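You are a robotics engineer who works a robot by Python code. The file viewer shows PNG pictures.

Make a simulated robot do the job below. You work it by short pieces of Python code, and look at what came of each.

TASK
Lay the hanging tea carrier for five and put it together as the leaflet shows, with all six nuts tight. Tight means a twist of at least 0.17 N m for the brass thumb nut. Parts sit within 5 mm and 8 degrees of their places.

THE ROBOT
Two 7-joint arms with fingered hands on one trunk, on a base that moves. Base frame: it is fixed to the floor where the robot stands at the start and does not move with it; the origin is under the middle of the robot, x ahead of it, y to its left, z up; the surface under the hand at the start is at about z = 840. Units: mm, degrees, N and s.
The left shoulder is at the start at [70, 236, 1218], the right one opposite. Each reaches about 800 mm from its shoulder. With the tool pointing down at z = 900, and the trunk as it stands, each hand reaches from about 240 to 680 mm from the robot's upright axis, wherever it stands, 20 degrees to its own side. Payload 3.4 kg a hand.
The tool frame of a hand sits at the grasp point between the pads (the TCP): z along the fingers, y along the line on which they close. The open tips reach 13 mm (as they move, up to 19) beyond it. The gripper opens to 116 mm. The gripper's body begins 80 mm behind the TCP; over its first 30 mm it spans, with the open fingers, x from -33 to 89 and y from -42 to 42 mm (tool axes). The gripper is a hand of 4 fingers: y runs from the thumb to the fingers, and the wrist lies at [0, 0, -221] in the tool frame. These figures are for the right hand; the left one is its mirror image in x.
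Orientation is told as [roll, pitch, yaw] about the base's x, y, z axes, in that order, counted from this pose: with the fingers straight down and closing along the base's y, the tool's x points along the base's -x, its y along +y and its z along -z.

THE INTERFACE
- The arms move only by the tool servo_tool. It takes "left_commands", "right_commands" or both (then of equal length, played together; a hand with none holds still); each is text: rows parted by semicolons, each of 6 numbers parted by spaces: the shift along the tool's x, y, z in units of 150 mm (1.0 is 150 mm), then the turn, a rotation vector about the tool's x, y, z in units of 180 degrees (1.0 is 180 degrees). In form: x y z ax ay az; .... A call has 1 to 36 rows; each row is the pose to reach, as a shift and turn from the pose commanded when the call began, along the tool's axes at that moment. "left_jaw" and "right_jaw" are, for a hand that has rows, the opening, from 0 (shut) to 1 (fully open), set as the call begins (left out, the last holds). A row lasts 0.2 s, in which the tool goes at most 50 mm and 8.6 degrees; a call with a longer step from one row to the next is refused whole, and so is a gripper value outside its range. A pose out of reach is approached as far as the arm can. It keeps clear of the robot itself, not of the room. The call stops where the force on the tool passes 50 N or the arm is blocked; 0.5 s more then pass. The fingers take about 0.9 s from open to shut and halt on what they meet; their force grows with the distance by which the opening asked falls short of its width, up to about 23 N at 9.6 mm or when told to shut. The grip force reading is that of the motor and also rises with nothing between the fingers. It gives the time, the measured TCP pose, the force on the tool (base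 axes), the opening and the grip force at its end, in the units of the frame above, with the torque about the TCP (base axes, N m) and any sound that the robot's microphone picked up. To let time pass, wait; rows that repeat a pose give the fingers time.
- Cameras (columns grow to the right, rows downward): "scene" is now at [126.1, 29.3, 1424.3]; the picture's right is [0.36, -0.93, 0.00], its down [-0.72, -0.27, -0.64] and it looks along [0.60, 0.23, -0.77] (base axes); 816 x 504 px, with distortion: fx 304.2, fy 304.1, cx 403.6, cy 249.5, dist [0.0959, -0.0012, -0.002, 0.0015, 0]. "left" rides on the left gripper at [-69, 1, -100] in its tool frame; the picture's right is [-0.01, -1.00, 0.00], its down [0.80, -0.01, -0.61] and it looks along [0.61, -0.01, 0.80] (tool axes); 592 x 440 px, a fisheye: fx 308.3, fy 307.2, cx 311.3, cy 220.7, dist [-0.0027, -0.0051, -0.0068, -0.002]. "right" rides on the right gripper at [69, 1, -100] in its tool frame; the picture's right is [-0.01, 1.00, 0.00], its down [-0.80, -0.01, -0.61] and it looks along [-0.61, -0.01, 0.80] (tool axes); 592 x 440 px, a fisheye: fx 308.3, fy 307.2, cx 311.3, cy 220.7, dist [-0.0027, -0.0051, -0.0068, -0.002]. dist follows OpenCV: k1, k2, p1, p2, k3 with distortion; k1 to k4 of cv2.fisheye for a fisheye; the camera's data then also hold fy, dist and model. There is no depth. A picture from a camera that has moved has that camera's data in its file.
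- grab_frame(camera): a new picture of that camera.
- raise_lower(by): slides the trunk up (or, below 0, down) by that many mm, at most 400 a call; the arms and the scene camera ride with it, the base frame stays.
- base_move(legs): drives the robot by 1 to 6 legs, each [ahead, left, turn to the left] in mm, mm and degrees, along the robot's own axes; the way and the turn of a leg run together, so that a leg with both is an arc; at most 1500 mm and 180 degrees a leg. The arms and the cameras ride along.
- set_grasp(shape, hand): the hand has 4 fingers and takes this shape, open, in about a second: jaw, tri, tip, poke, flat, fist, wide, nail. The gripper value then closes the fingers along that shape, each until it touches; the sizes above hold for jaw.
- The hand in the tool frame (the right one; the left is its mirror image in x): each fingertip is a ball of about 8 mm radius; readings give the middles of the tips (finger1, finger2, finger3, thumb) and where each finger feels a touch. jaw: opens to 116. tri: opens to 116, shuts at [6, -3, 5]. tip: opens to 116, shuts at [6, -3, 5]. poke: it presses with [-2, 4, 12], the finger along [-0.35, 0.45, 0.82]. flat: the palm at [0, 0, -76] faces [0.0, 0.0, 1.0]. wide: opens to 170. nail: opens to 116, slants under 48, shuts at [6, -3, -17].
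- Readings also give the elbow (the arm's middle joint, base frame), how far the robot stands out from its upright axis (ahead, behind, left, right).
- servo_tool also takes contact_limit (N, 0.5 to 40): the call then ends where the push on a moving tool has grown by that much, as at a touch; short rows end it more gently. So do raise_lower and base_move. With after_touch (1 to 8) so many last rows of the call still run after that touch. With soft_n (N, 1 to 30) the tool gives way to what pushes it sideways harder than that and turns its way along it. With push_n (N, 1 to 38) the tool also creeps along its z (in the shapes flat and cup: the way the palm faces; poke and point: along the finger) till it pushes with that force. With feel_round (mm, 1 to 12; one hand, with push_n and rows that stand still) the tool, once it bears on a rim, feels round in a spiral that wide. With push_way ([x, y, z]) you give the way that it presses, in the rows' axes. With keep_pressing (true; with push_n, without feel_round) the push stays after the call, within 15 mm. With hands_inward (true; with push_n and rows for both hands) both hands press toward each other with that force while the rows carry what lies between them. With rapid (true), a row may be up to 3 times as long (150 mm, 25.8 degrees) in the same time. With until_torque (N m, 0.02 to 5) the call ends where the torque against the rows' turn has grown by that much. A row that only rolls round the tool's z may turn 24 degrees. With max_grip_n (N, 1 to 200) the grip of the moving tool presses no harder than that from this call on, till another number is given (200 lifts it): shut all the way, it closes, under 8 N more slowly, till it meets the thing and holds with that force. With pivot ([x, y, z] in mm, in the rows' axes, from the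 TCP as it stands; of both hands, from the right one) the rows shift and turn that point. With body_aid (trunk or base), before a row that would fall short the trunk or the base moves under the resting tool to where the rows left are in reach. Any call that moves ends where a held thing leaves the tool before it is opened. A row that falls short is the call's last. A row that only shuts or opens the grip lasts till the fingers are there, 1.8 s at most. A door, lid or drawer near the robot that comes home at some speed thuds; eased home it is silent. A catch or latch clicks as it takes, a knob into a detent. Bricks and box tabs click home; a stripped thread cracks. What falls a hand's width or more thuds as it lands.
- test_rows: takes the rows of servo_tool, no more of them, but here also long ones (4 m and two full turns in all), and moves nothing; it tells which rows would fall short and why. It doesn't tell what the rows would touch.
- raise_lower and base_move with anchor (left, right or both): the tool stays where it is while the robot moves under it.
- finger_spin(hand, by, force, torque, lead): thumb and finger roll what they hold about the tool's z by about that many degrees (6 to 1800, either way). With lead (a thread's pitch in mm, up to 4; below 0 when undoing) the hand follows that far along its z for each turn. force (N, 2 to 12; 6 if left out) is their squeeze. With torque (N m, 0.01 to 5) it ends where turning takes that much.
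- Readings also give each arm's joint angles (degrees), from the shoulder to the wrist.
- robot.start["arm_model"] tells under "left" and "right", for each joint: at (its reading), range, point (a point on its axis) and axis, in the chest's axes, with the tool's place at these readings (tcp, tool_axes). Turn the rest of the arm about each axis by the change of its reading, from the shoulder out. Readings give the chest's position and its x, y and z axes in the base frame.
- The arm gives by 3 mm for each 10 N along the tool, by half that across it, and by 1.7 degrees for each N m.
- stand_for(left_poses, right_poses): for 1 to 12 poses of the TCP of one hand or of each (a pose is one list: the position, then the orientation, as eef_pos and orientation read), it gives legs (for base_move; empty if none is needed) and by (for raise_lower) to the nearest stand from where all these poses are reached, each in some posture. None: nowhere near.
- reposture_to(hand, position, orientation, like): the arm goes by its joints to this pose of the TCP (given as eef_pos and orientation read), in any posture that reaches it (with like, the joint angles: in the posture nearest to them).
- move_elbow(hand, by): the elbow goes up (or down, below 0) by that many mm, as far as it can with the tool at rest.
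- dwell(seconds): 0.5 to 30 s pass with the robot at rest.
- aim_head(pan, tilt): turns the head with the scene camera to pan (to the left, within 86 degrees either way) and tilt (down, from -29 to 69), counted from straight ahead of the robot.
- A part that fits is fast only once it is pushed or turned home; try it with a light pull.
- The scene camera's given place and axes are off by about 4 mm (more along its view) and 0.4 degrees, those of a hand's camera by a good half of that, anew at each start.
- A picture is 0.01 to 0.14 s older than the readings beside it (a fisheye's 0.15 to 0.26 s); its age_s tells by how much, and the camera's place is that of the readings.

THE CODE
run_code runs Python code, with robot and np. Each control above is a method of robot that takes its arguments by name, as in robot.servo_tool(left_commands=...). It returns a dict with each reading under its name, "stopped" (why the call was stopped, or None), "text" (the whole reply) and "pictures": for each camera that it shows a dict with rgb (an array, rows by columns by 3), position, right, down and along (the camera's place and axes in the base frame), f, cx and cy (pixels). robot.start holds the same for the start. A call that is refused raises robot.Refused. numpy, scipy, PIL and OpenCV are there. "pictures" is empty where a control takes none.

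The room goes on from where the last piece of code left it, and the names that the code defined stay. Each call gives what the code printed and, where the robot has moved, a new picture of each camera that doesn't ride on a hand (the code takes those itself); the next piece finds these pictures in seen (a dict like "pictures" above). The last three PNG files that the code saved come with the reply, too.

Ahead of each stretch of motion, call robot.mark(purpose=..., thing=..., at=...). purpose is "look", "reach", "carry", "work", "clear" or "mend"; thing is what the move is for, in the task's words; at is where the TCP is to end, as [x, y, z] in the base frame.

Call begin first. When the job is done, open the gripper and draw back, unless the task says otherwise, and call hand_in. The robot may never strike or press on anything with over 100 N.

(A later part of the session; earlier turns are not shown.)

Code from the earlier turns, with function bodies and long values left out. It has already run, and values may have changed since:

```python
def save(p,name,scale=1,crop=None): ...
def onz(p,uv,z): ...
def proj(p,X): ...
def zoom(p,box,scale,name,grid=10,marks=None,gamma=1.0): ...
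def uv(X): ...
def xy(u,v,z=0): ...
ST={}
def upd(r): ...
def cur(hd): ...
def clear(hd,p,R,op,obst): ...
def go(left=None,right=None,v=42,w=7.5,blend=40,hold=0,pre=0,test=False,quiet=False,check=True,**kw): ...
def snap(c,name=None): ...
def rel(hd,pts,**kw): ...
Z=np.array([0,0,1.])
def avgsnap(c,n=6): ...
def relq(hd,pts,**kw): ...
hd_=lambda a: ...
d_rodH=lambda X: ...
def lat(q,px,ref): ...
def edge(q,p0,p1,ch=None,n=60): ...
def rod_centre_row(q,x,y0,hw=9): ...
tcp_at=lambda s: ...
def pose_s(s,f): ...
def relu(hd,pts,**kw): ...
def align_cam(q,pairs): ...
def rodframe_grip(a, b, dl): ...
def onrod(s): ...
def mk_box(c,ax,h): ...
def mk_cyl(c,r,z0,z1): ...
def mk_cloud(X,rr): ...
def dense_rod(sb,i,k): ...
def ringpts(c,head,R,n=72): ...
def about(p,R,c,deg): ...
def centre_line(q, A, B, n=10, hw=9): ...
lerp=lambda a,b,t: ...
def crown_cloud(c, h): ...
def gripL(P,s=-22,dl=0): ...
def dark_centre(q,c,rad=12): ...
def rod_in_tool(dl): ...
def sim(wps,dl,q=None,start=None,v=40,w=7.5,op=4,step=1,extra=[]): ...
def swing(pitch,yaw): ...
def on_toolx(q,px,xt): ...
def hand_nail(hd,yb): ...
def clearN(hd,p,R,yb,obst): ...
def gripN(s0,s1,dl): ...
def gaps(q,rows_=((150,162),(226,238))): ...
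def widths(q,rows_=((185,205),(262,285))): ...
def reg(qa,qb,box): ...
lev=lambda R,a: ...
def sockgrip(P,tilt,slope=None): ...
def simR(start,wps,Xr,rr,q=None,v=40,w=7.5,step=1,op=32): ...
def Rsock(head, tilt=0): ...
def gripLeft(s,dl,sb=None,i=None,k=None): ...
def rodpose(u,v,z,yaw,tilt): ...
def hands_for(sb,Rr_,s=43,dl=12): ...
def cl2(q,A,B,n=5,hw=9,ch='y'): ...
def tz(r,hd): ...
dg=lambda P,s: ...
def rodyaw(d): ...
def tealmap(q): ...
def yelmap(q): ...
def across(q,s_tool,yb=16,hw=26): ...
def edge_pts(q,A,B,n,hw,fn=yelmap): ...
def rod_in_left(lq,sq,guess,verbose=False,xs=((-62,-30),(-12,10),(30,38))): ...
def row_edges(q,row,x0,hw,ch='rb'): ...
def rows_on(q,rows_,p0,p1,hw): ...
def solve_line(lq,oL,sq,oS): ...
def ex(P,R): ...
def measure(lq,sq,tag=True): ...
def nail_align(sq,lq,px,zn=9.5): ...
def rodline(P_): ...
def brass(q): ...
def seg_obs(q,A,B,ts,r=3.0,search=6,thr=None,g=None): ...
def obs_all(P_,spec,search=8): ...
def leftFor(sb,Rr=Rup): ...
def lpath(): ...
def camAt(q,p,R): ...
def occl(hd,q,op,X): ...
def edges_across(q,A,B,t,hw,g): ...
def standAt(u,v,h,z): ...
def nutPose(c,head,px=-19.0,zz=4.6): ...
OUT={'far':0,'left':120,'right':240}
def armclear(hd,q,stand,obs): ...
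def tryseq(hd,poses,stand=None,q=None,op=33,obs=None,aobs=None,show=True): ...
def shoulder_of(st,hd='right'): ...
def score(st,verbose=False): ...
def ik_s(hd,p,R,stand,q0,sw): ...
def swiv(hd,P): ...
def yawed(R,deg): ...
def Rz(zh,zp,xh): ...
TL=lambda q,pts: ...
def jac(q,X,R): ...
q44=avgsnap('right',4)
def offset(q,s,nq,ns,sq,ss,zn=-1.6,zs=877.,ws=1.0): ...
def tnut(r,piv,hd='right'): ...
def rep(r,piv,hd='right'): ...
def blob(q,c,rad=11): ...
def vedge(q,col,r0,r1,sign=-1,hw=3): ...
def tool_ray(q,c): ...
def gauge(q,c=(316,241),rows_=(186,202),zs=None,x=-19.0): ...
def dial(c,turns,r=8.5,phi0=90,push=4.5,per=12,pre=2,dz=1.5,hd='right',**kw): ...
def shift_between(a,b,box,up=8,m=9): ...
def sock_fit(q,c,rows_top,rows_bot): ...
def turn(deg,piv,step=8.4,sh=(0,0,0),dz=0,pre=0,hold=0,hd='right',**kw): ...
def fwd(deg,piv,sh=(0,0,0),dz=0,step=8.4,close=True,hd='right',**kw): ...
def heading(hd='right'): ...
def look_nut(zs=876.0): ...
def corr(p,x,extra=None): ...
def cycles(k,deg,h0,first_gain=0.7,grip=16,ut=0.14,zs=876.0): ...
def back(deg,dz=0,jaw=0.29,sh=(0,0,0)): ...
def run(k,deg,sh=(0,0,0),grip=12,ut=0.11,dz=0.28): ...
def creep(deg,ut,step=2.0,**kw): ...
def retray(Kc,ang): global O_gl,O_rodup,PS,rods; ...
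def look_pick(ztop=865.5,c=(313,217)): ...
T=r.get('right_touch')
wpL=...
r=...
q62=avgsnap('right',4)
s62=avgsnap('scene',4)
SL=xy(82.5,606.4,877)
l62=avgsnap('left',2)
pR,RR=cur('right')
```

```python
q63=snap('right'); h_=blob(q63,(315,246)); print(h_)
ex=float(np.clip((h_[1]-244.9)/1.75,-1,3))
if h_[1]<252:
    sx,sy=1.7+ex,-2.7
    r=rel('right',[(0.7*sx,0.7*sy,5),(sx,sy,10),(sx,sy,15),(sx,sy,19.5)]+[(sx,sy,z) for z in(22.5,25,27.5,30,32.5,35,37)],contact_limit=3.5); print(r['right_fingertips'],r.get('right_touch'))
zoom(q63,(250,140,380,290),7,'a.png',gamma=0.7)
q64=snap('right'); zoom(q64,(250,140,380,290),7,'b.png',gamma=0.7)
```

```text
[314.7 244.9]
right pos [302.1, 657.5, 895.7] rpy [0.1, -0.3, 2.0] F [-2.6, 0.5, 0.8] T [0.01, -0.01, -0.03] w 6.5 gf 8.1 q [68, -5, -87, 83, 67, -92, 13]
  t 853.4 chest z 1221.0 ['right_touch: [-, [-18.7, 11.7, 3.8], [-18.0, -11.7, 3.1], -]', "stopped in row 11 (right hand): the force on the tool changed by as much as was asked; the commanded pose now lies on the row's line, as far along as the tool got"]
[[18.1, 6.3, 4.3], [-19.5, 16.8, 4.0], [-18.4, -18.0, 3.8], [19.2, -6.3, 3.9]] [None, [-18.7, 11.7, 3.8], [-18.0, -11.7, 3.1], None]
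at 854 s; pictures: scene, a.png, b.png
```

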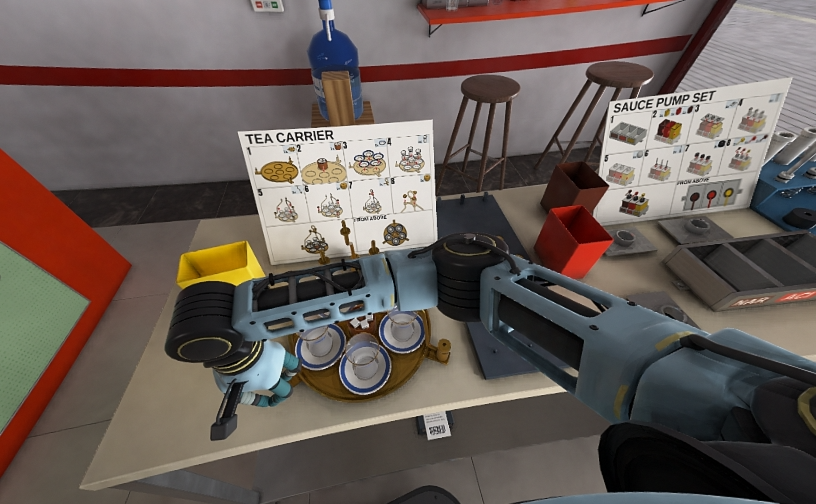

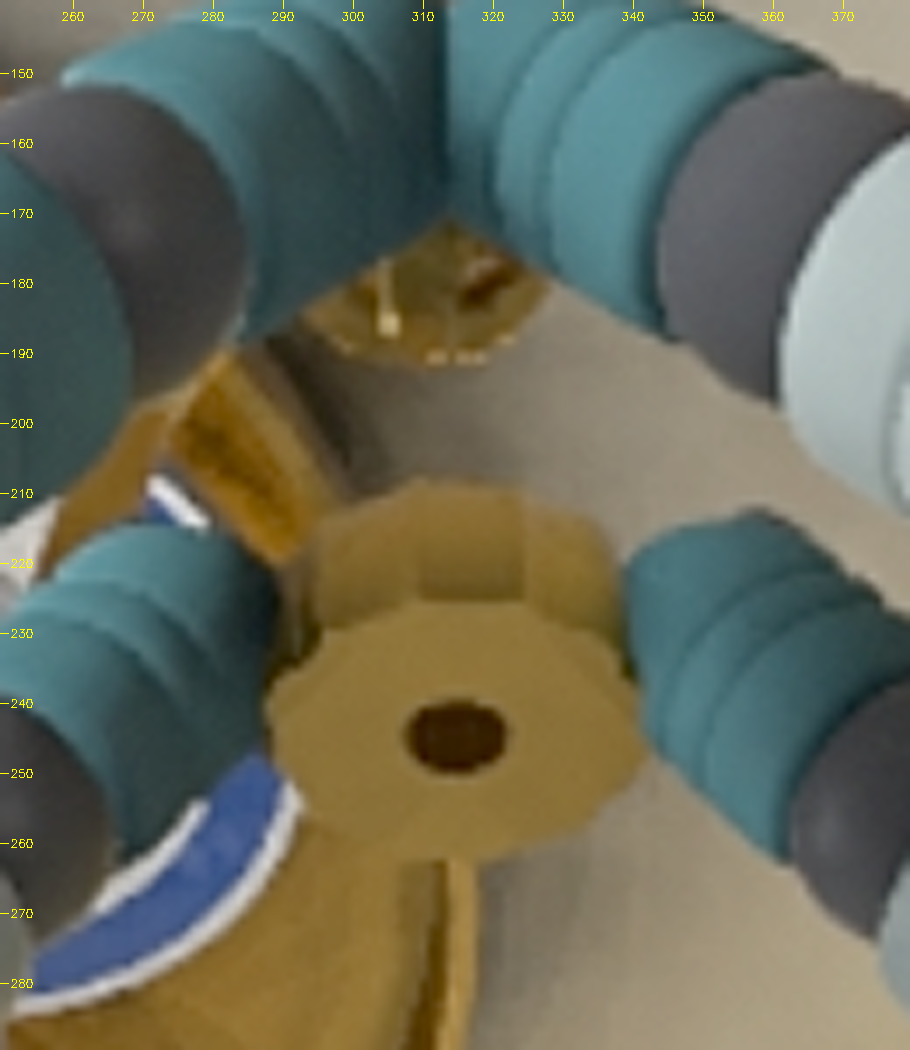

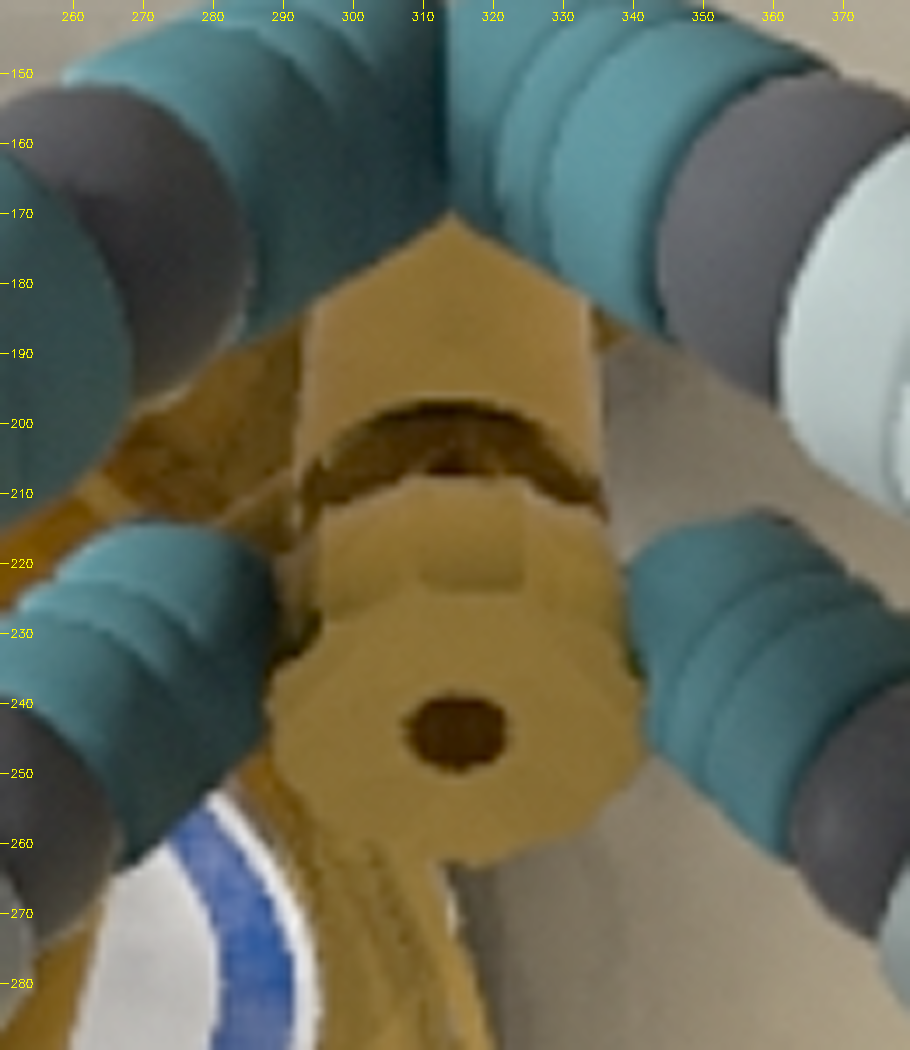

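```python
q65,n,h_=look_nut()
piv=(float(np.clip(n[0],-20.6,-18.8)),float(n[1]-1.0)); print(piv)
robot.mark(purpose='work',thing='thumb nut on the left post',at=[float(v) for v in cur('right')[0]])
r=fwd(106,piv,close=False,push_n=3,max_grip_n=11,right_jaw=0.0,until_torque=0.2); rep(r,piv)
q66=snap('right'); zoom(q66,(250,140,380,290),7,'a.png',gamma=0.7); s66=snap('scene'); save(s66,'c.png',1.5)
if not r['stopped']: r=back(106,dz=-0.8); rep(r,piv)
```

```text
look [314.9 244.1] 196.6 nut [-20.9   1.2  -1.8] height 21.58 rows 47.5 [ 81.2 606.7 897.6]
(-20.6, 0.2357971329882229)
t 859.9 piv [ 82.  605.3 890.5] head 67.7 Ftool [ 1.3 -0.6 -2.8] Tn 0.01 gf 11.1 touch [None, [-18.3, 10.6, 4.1], [-18.6, -12.4, 3.2], None] q [57, -11, -73, 72, 51, -99, 108] []
t 864.1 piv [ 82.1 605.8 890.9] head 174.1 Ftool [-0.2 -0.1  0.9] Tn -0.01 gf 0.0 touch None q [65, -5, -85, 83, 64, -93, 12] []
at 864 s; pictures: scene, a.png, c.png
```

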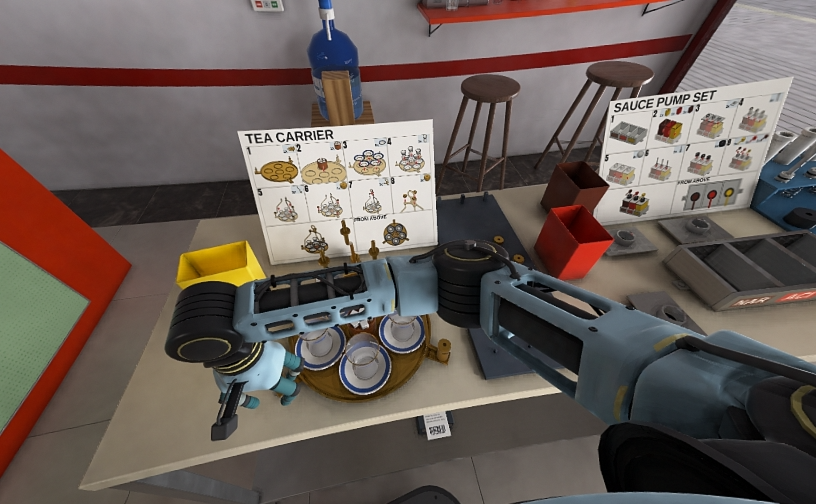

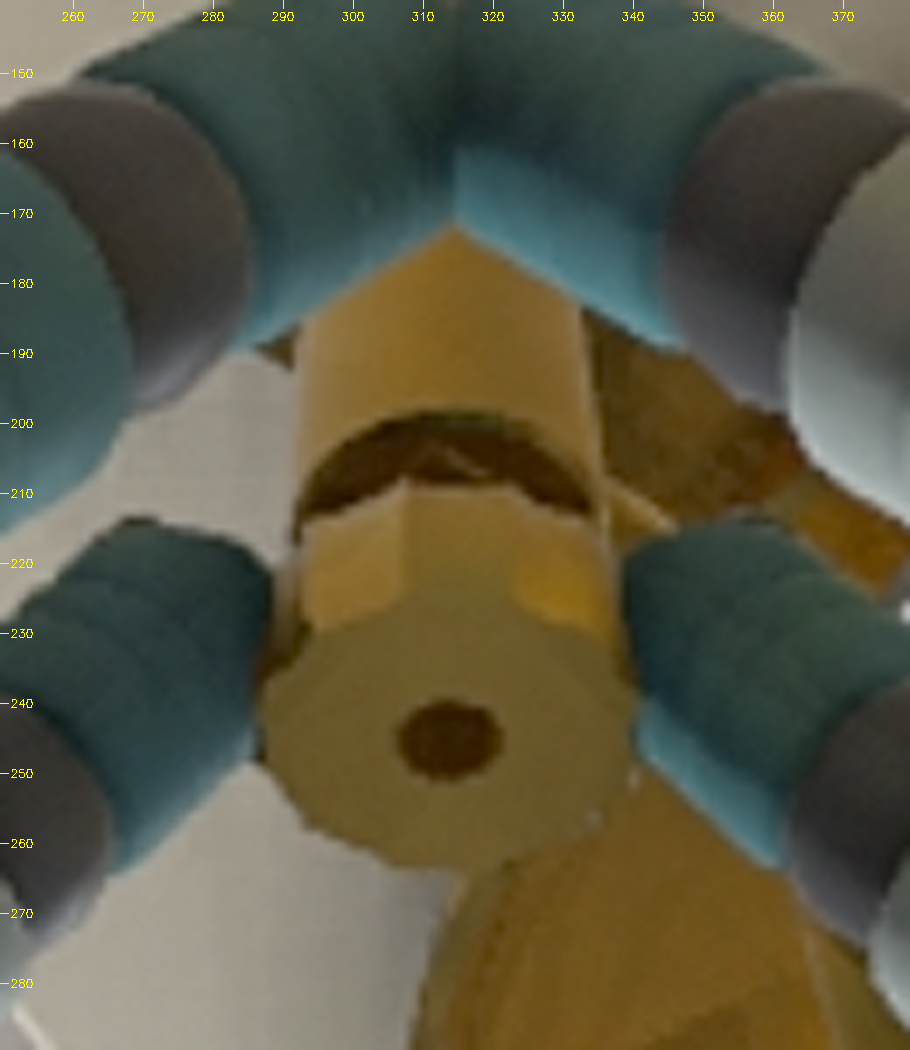

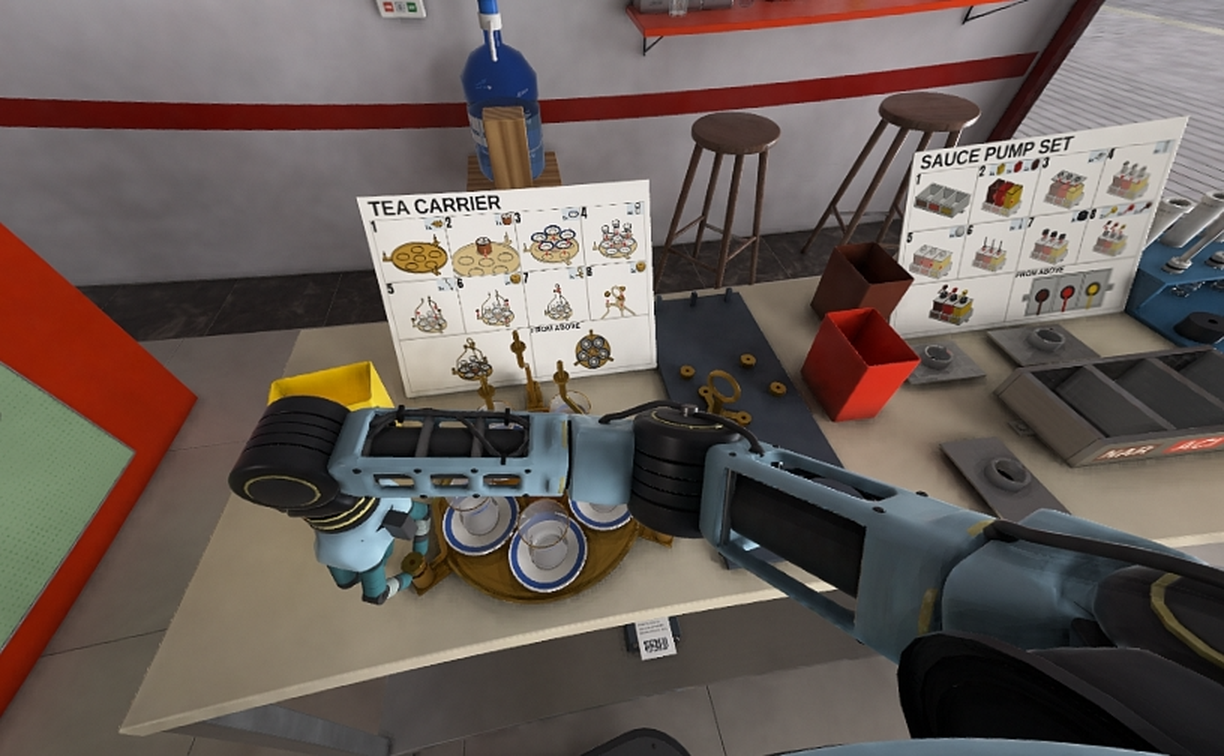

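```python
q67,n,h_=look_nut(); zoom(q67,(250,140,380,290),7,'b.png',gamma=0.7)
```

```text
look [315.9 243.8] 196.6 nut [-20.8   1.7  -1.8] height 21.28 rows 47.1 [ 82.4 607.3 897.3]
at 864 s; pictures: b.png
```

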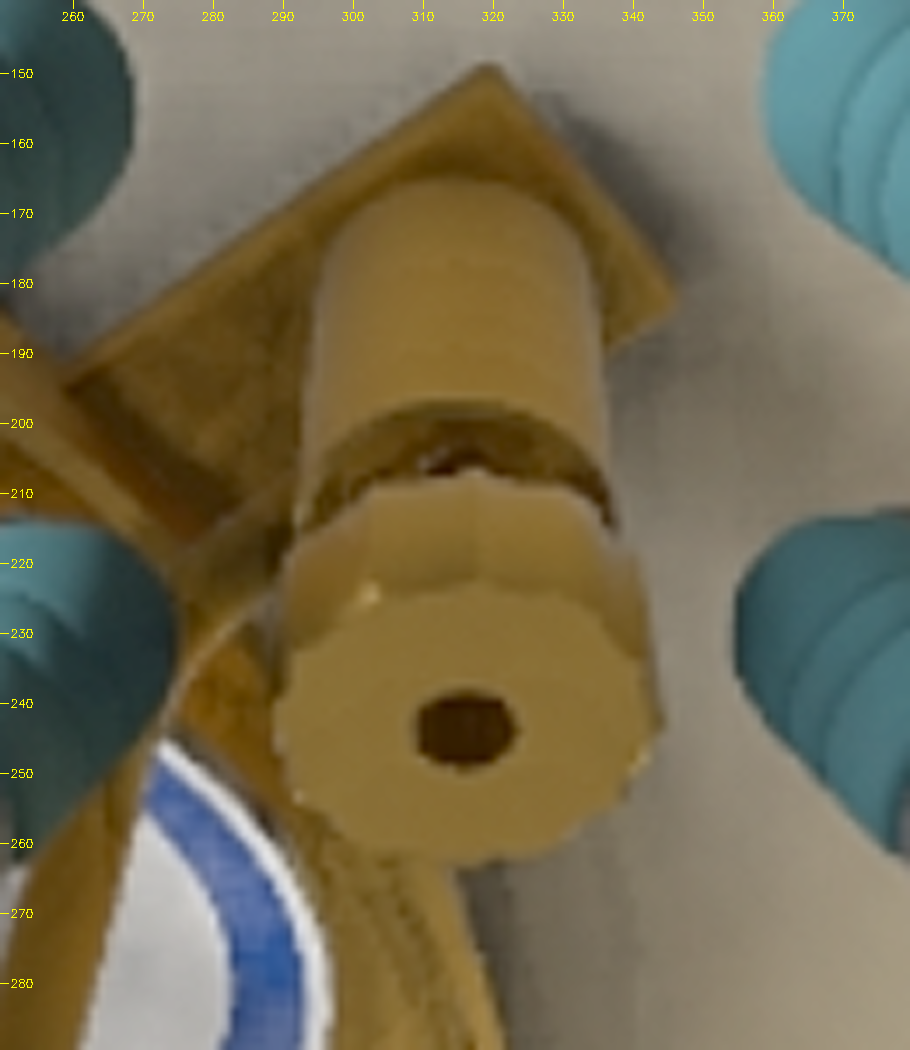

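```python
def fwd(deg,piv,sh=(0,0,0),dz=0,step=8.4,close=True,hd='right',lead=2,**kw):
    n=int(np.ceil(abs(deg)/step))+1; k=np.arange(n)+0.5; v=np.minimum(1,np.minimum(k,n-k)/1.0); f=np.cumsum(v)/v.sum()
    if close: f=np.r_[0.003*np.arange(1,lead+1),f]; kw[hd+'_jaw']=0.0
    s='; '.join('%.5f %.5f %.5f 0 0 %.5f'%(sh[0]/150,sh[1]/150,(sh[2]+dz*a)/150,deg*a/180) for a in f)
    r=robot.servo_tool(**{hd+'_commands':s},pivot=[float(piv[0]),float(piv[1]),0.0],**kw); upd(r); return r
def rep1(r):
    p,R=cur('right'); F=R.T@np.array(r['right_ft_force']); T=r.get('right_touch'); ex=[l for l in r['text'].split('\n') if not l.startswith(('time','left_','right_','trunk','robot x','stands','chest','head','left joints','right joints'))]
    tt=np.round((np.array(T[1])+T[2])/2,1) if T and T[1] and T[2] else T
    print('t',r['time'],'head %.0f'%heading(),'F',np.round(F,1),'Tn %.2f'%tnut(r,piv),'touch',tt,'elb',np.round(uv(r['right_elbow'])),'q7',r['right_joint angles'][6],ex if ex else '')
    return F
def run(k,deg,sh=(0,0,0),grip=12,ut=0.11,dz=0.26,jaw=0.28):
    for i in range(k):
        r=fwd(deg,piv,sh=sh if i==0 else (0,0,0),dz=dz,max_grip_n=grip,until_torque=ut); F=rep1(r)
        if r['stopped']: print('STOP'); return r
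        r=back(deg,jaw=jaw)
        if r['stopped'] or np.hypot(F[0],F[1])>5.5: print('CHECK',r['stopped']); return r
piv=(-19.1,0.7)
r=run(7,108,sh=(-1.6,0,0))
```

```text
t 867.8 head 66 F [-2.1  0.9  1.8] Tn 0.03 touch [-18.6  -0.4   4. ] elb [  44.  324. 1087.] q7 109.8 
t 874.5 head 66 F [-3.1 -1.3  2.6] Tn 0.03 touch [-18.8  -0.3   4.1] elb [  42.  320. 1083.] q7 109.6 
t 881.0 head 66 F [-2.2 -0.4  1.1] Tn 0.04 touch [-18.4   0.    4. ] elb [  41.  320. 1085.] q7 109.7 
t 888.0 head 66 F [-2.8 -1.7  1. ] Tn -0.02 touch [-18.6   0.    4.6] elb [  40.  322. 1083.] q7 109.8 
t 895.1 head 66 F [-4.7 -1.9 -1.3] Tn 0.06 touch [-18.7  -0.4   4.8] elb [  40.  322. 1081.] q7 109.5 
t 902.2 head 66 F [-1.9 -0.3  0.5] Tn -0.00 touch [-18.6  -0.6   4.4] elb [  37.  322. 1082.] q7 108.7 
t 908.7 head 66 F [-4.9 -0.8  1.1] Tn 0.01 touch [-18.2   0.2   5. ] elb [  38.  323. 1083.] q7 109.3
at 912 s; pictures: scene
```

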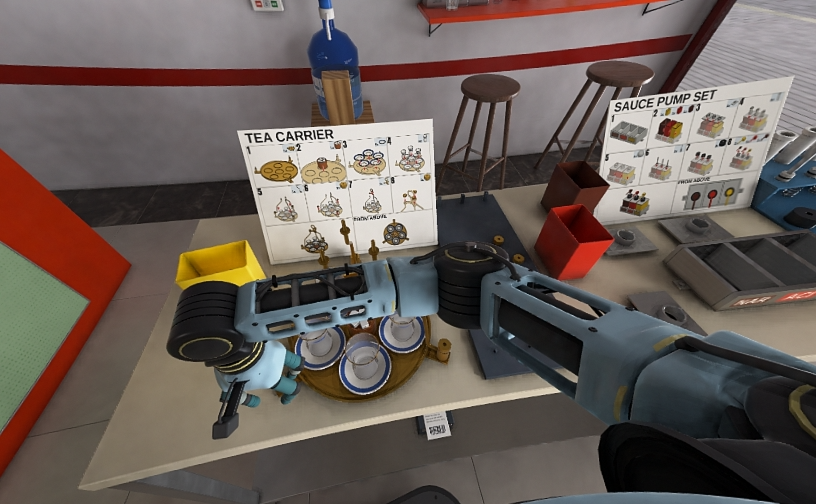

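```python
q67,n,h_=look_nut(); zoom(q67,(250,140,380,290),7,'b.png',gamma=0.7)
```

```text
look [315.4 242.4] 196.6 nut [-18.3   1.4  -3.7] height 19.35 rows 45.7 [ 81.7 607.3 895.5]
at 912 s; pictures: b.png
```

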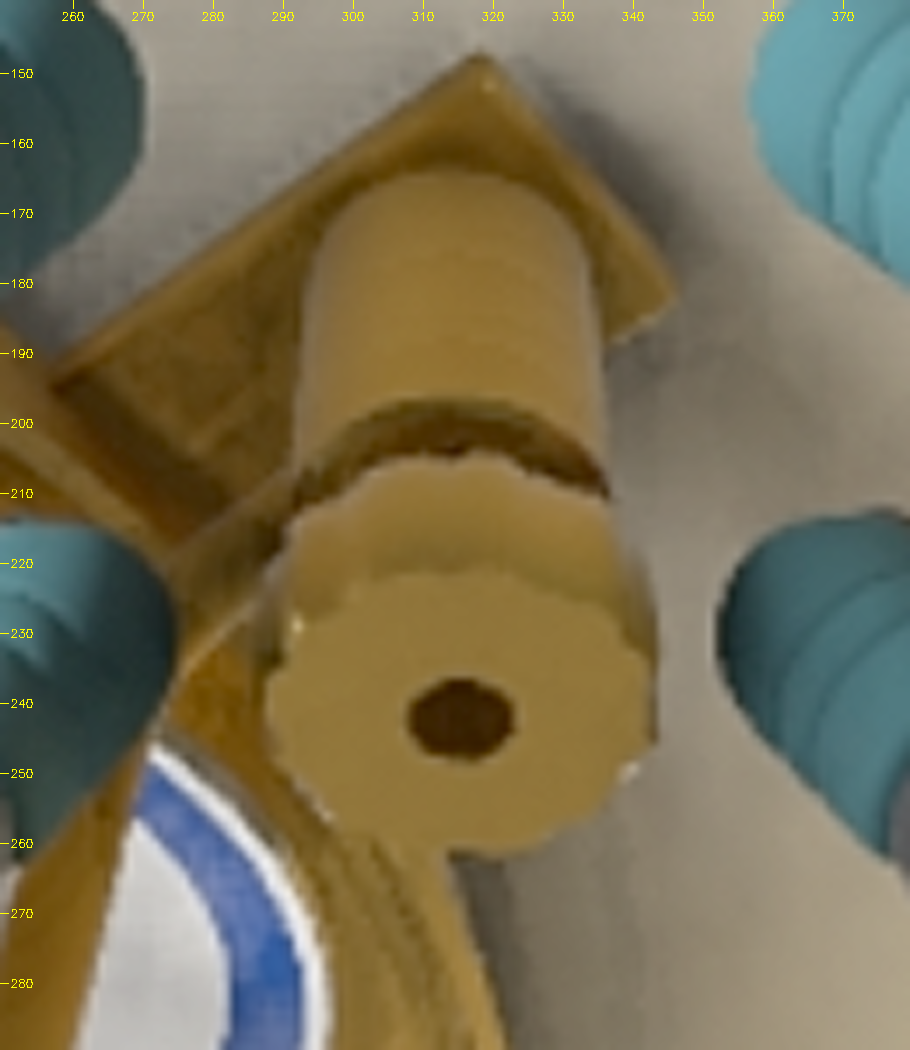

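```python
piv=(-19.0,0.6)
r=run(9,108,sh=(0.6,0,-0.8))
```

```text
t 916.0 head 66 F [-1.5 -2.8  1.1] Tn 0.07 touch [-18.6  -0.1   3.7] elb [  35.  319. 1076.] q7 109.0 
t 922.6 head 66 F [-0.9  1.1  0.4] Tn -0.02 touch [-19.1   0.8   5.2] elb [  39.  322. 1078.] q7 109.4 
t 929.2 head 66 F [-3.3 -2.1  1.8] Tn 0.00 touch [-18.4   0.4   3.8] elb [  40.  321. 1078.] q7 109.7 
t 936.4 head 66 F [ 0.4 -0.4  3.4] Tn 0.03 touch [-18.8  -0.2   4.3] elb [  36.  318. 1076.] q7 108.9 
t 943.0 head 66 F [-2.5 -2.   1.2] Tn 0.05 touch [-18.2   0.9   4.6] elb [  37.  324. 1083.] q7 109.4 
t 949.6 head 66 F [-0.9 -2.1  2.3] Tn 0.04 touch [-19.    0.    4.6] elb [  44.  321. 1077.] q7 109.7 
t 956.3 head 66 F [-1.  -1.3  1.6] Tn 0.03 touch [-18.8   0.8   4.7] elb [  41.  320. 1080.] q7 109.7 
t 962.8 head 66 F [ 0.7 -2.6  1.7] Tn 0.05 touch [-19.   -0.1   4.3] elb [  38.  322. 1077.] q7 109.1 
t 969.4 head 66 F [-3.   0.2 -0.5] Tn -0.00 touch [-18.2   0.    4.6] elb [  41.  323. 1078.] q7 109.7
at 972 s; pictures: scene
```

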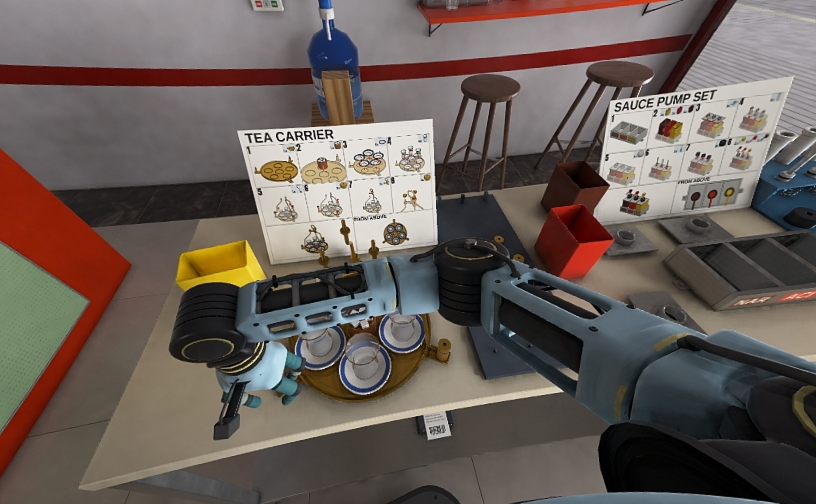

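```python
q68,n,h_=look_nut(); zoom(q68,(250,140,380,290),7,'b.png',gamma=0.7)
```

```text
look [317.9 243. ] 199.5 nut [-18.8   2.5  -3.5] height 17.64 rows 43.5 [ 81.9 606.9 893.7]
at 972 s; pictures: b.png
```

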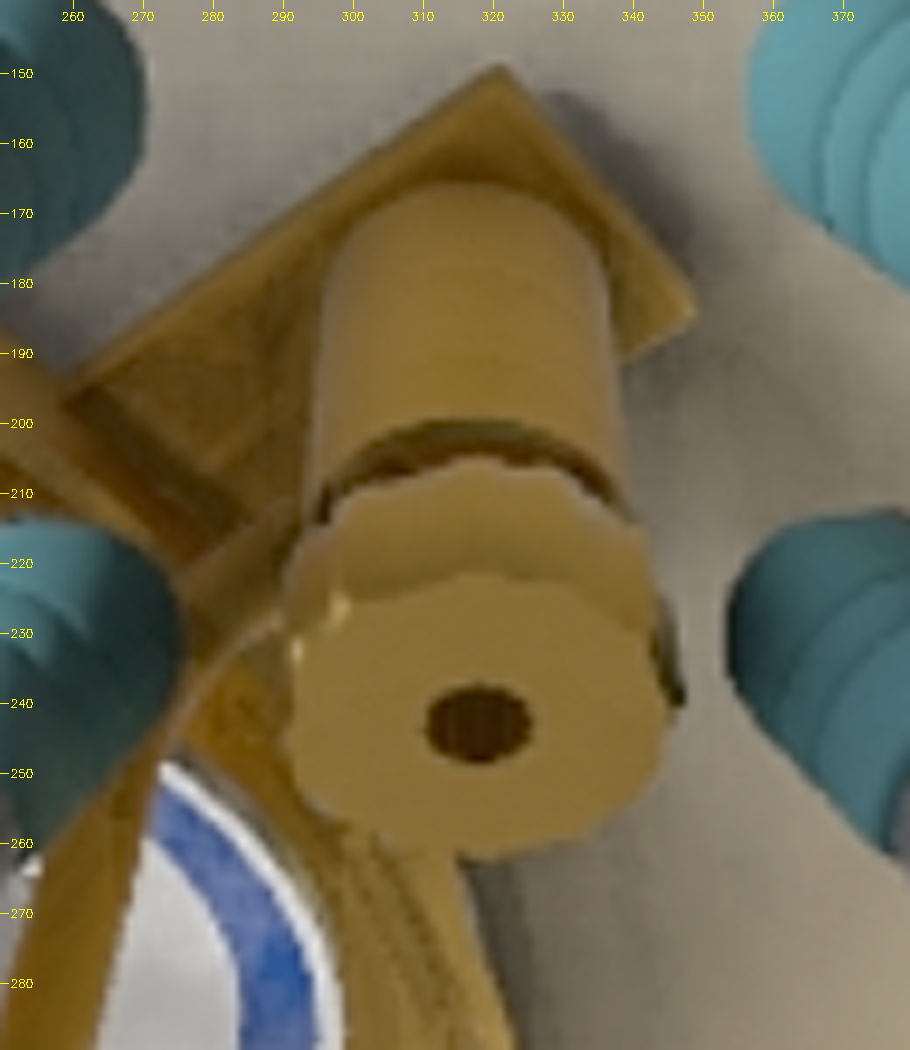

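```python
r=run(3,108,sh=(0.2,0.7,-0.8))
q68=snap('right'); zoom(q68,(250,140,380,290),7,'b.png',gamma=0.7)
```

```text
t 976.0 head 66 F [-2.8  1.8  1.6] Tn -0.00 touch [-18.3   0.1   4.2] elb [  41.  321. 1079.] q7 109.2 
t 982.6 head 66 F [-1.6  1.8 -1. ] Tn -0.00 touch [-18.4   1.1   4.2] elb [  38.  322. 1082.] q7 109.2 
t 989.2 head 66 F [-0.8 -0.5  3.8] Tn 0.04 touch [-19.   -0.2   4.2] elb [  40.  321. 1081.] q7 109.6
at 992 s; pictures: scene, b.png
```

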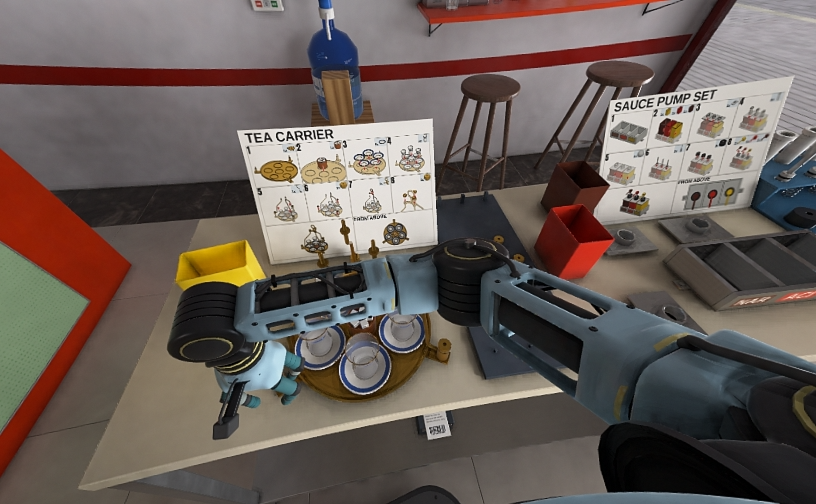

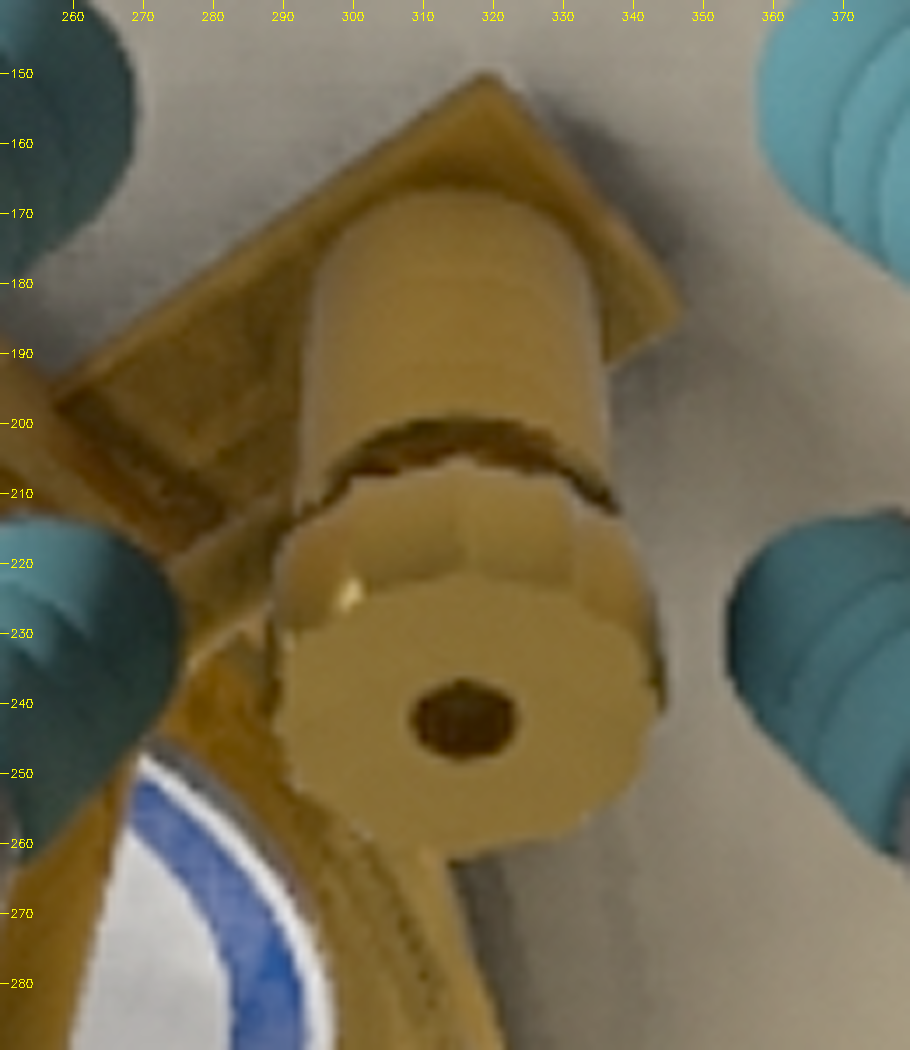

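```python
q68,n,h_=look_nut()
def run(k,deg,sh=(0,0,0),grip=12,ut=0.11,dz=0.26,jaw=0.28,lead=4):
    for i in range(k):
        r=fwd(deg,piv,sh=sh if i==0 else (0,0,0),dz=dz,max_grip_n=grip,until_torque=ut,lead=lead); F=rep1(r)
        if r['stopped']: print('STOP'); return r
        r=back(deg,jaw=jaw)
        if r['stopped'] or np.hypot(F[0],F[1])>5.5: print('CHECK',r['stopped']); return r
r=run(3,108)
q68=snap('right'); zoom(q68,(250,140,380,290),7,'b.png',gamma=0.7)
```

```text
look [315.9 242.5] 199.3 nut [-19.3   1.7  -2.6] height 17.59 rows 43.1 [ 82.9 606.9 893.6]
t 996.1 head 78 F [-1.4  0.2  0.9] Tn 0.13 touch [-18.8   0.2   3.8] elb [  43.  321. 1086.] q7 99.3 ['stopped in row 17 (right hand): the torque grew by the amount asked; the commanded pose is now the measured one']
STOP
at 996 s; pictures: scene, b.png
```

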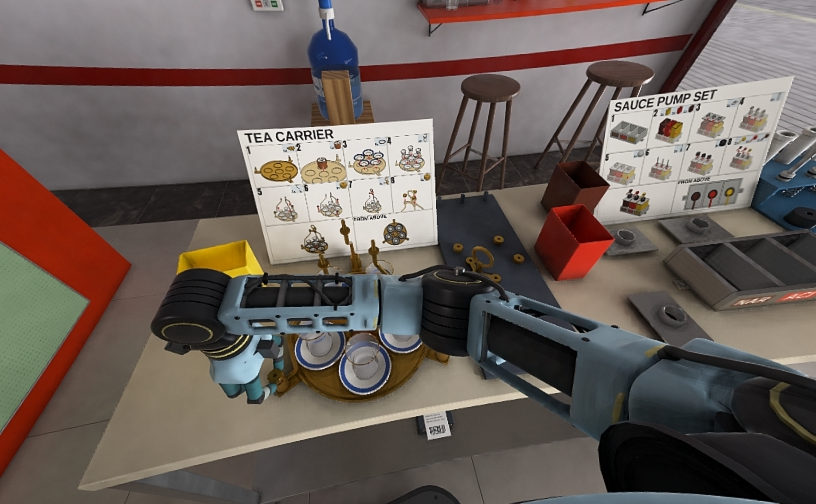

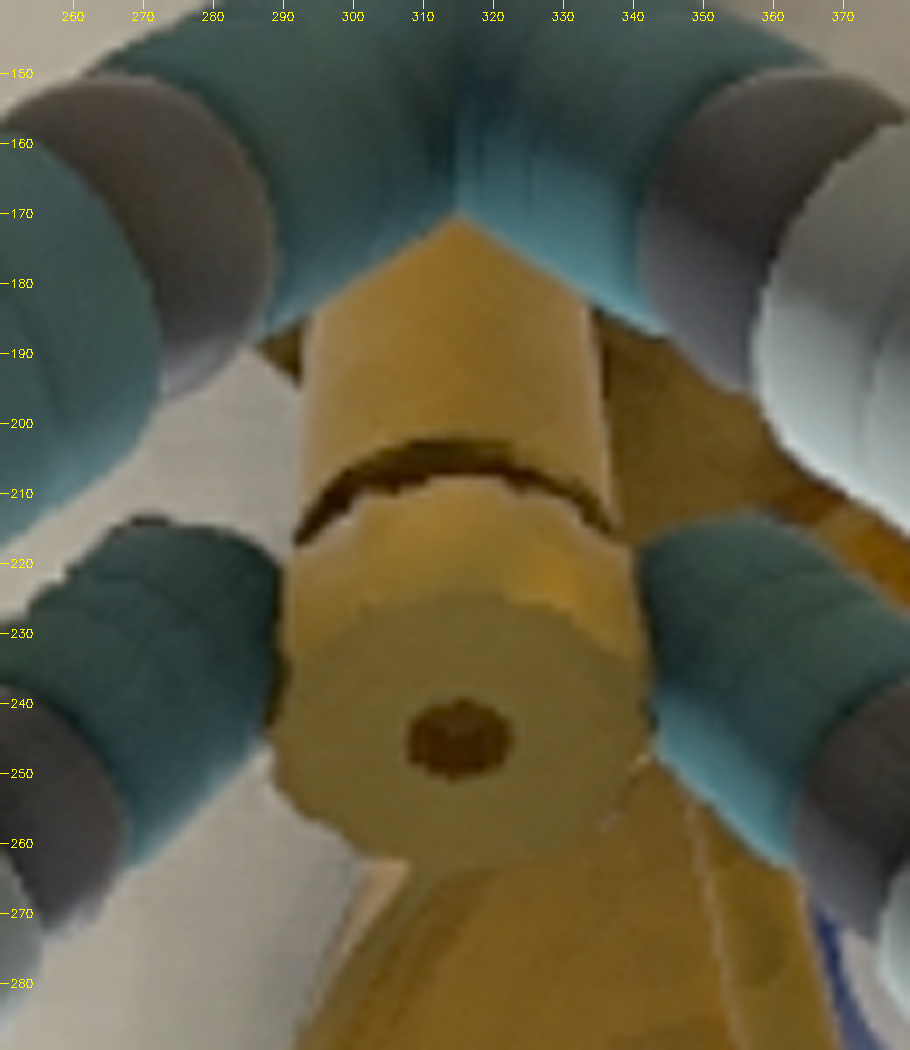

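```python
def tighten(deg,ut=0.27,step=3.0,lead=5):
    n=int(np.ceil(deg/step)); a=np.r_[0.1*np.arange(1,lead+1),0.5+(deg-0.5)*np.arange(1,n+1)/n]
    s='; '.join('0 0 0 0 0 %.5f'%(x/180) for x in a)
    r=robot.servo_tool(right_commands=s,pivot=[float(piv[0]),float(piv[1]),0.0],until_torque=ut,max_grip_n=200,right_jaw=0.0); upd(r); rep1(r); return r
def read_T(k=2):
    Ts=[tnut(ST,piv)]
    for _ in range(k): r=upd(robot.dwell(seconds=0.5)); Ts.append(tnut(r,piv))
    print('torque',[round(t,3) for t in Ts]); return Ts
r=back(62,jaw=0.28); r=tighten(70); Ts=read_T(1)
q69=snap('right'); zoom(q69,(250,140,380,290),7,'b.png',gamma=0.7)
```

```text
t 1006.5 head 73 F [-0.3  0.7  1.2] Tn 0.20 touch [-18.2   0.2   4.2] elb [  43.  323. 1086.] q7 102.9 ['stopped in row 29 (right hand): the torque grew by the amount asked; the commanded pose is now the measured one']
torque [0.198, 0.214]
at 1007 s; pictures: scene, b.png
```

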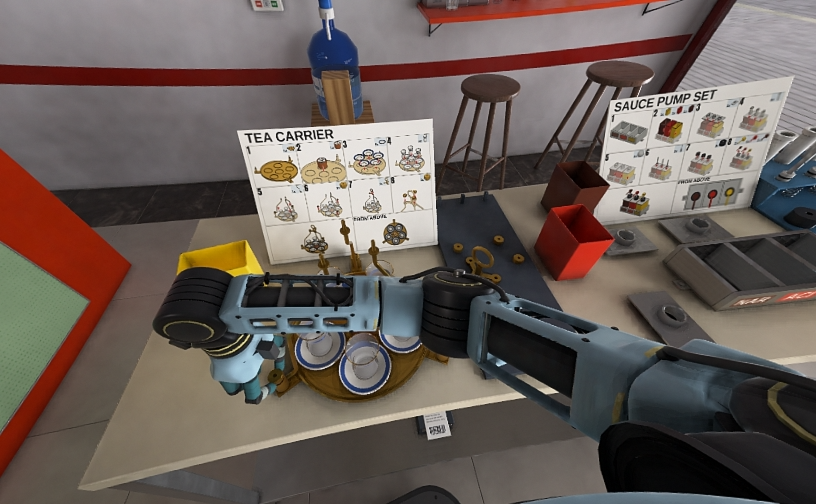

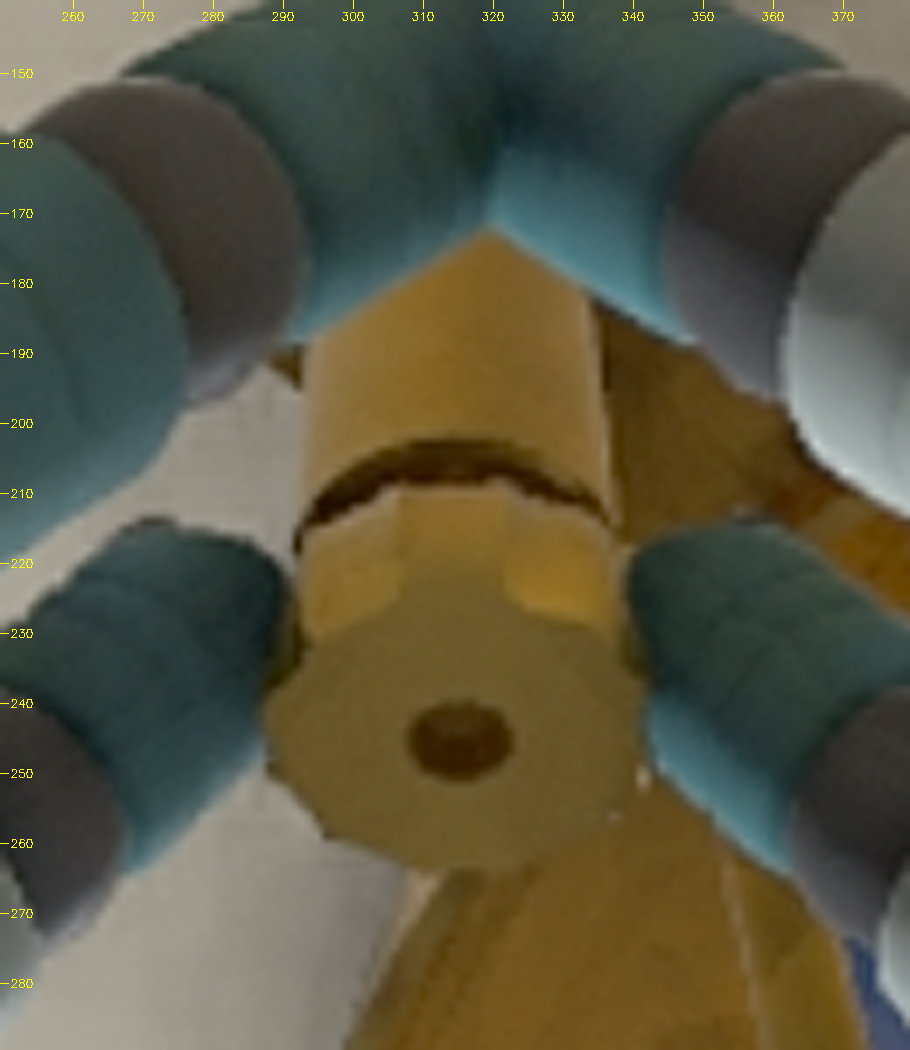

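```python
r=creep(8,0.14,step=2.7); rep1(r); Ts=read_T(1)
```

```text
t 1008.0 head 66 F [ 0.7 -0.7  0.3] Tn 0.33 touch [-19.4   0.2   4. ] elb [  41.  322. 1082.] q7 109.5 
torque [0.333, 0.286]
at 1009 s; pictures: scene
```

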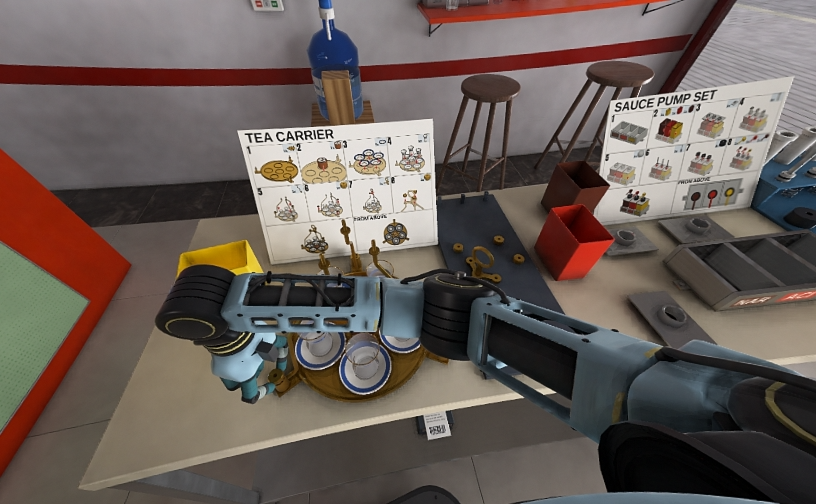

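```python
def crown_model(c,h1,ztop):
    """c centre (base xy), h1 table heading of the arm across the ring plane, ztop plate top"""
    c=np.r_[c[:2],0]; X=[];r=[]
    for a in(0,120,240):
        for t in np.linspace(0,42.1,8): X.append(c+t*hd_(h1+a)+(ztop-3)*Z); r.append(5)
        for b in range(0,360,45): X.append(c+42.1*hd_(h1+a)+7*hd_(b)+(ztop-3)*Z); r.append(3.5)
    for z in np.linspace(0,34,8): X.append(c+(ztop+z)*Z); r.append(5)
    for b in np.radians(np.arange(0,360,10)): X.append(c+24*np.cos(b)*hd_(h1+90)+(ztop+59.5+24*np.sin(b))*Z); r.append(3.5)
    return np.array(X),np.array(r)
KC=xy(169,460); Xc,rc=crown_model(KC,0,1102); mU=Xc[:,2]>1103; O_ring=mk_cloud(Xc[mU],rc[mU])
TOP={k:KC+42.1*hd_(OUT[k]) for k in OUT}
for k in TOP:
    oth=[mk_cyl(TOP[j],12.7,1102,1122) for j in TOP if j!=k]
    for zb in(1116,1112):
        ok=[(h_,round(float(clear('right',*nutPose(TOP[k]+zb*Z,h_),32,[O_ring]+oth).min()))) for h_ in range(0,360,10)]
        print(k,zb,[(h_,c) for h_,c in ok if c>=0])
```

```text
far 1116 [(0, 15), (10, 16), (20, 16), (30, 9), (40, 1), (180, 1), (320, 1), (330, 9), (340, 16), (350, 16)]
far 1112 [(0, 13), (10, 13), (20, 14), (30, 9), (40, 1), (320, 1), (330, 9), (340, 14), (350, 13)]
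left 1116 [(0, 1), (80, 3), (90, 7), (100, 11), (110, 13), (120, 12), (130, 11), (140, 12), (150, 13), (160, 14), (170, 11), (180, 5), (290, 4), (300, 6), (310, 4)]
left 1112 [(0, 1), (10, 0), (80, 1), (90, 5), (100, 9), (110, 10), (120, 8), (130, 8), (140, 8), (150, 9), (160, 11), (170, 10), (180, 5), (190, 0), (290, 3), (300, 5), (310, 3)]
right 1116 [(0, 1), (50, 4), (60, 6), (70, 4), (180, 5), (190, 11), (200, 14), (210, 13), (220, 12), (230, 11), (240, 12), (250, 13), (260, 11), (270, 7), (280, 3)]
right 1112 [(0, 1), (50, 3), (60, 5), (70, 3), (170, 0), (180, 5), (190, 10), (200, 11), (210, 9), (220, 8), (230, 8), (240, 8), (250, 10), (260, 9), (270, 5), (280, 1), (350, 0)]
at 1009 s; pictures: none, as the robot has not moved
```

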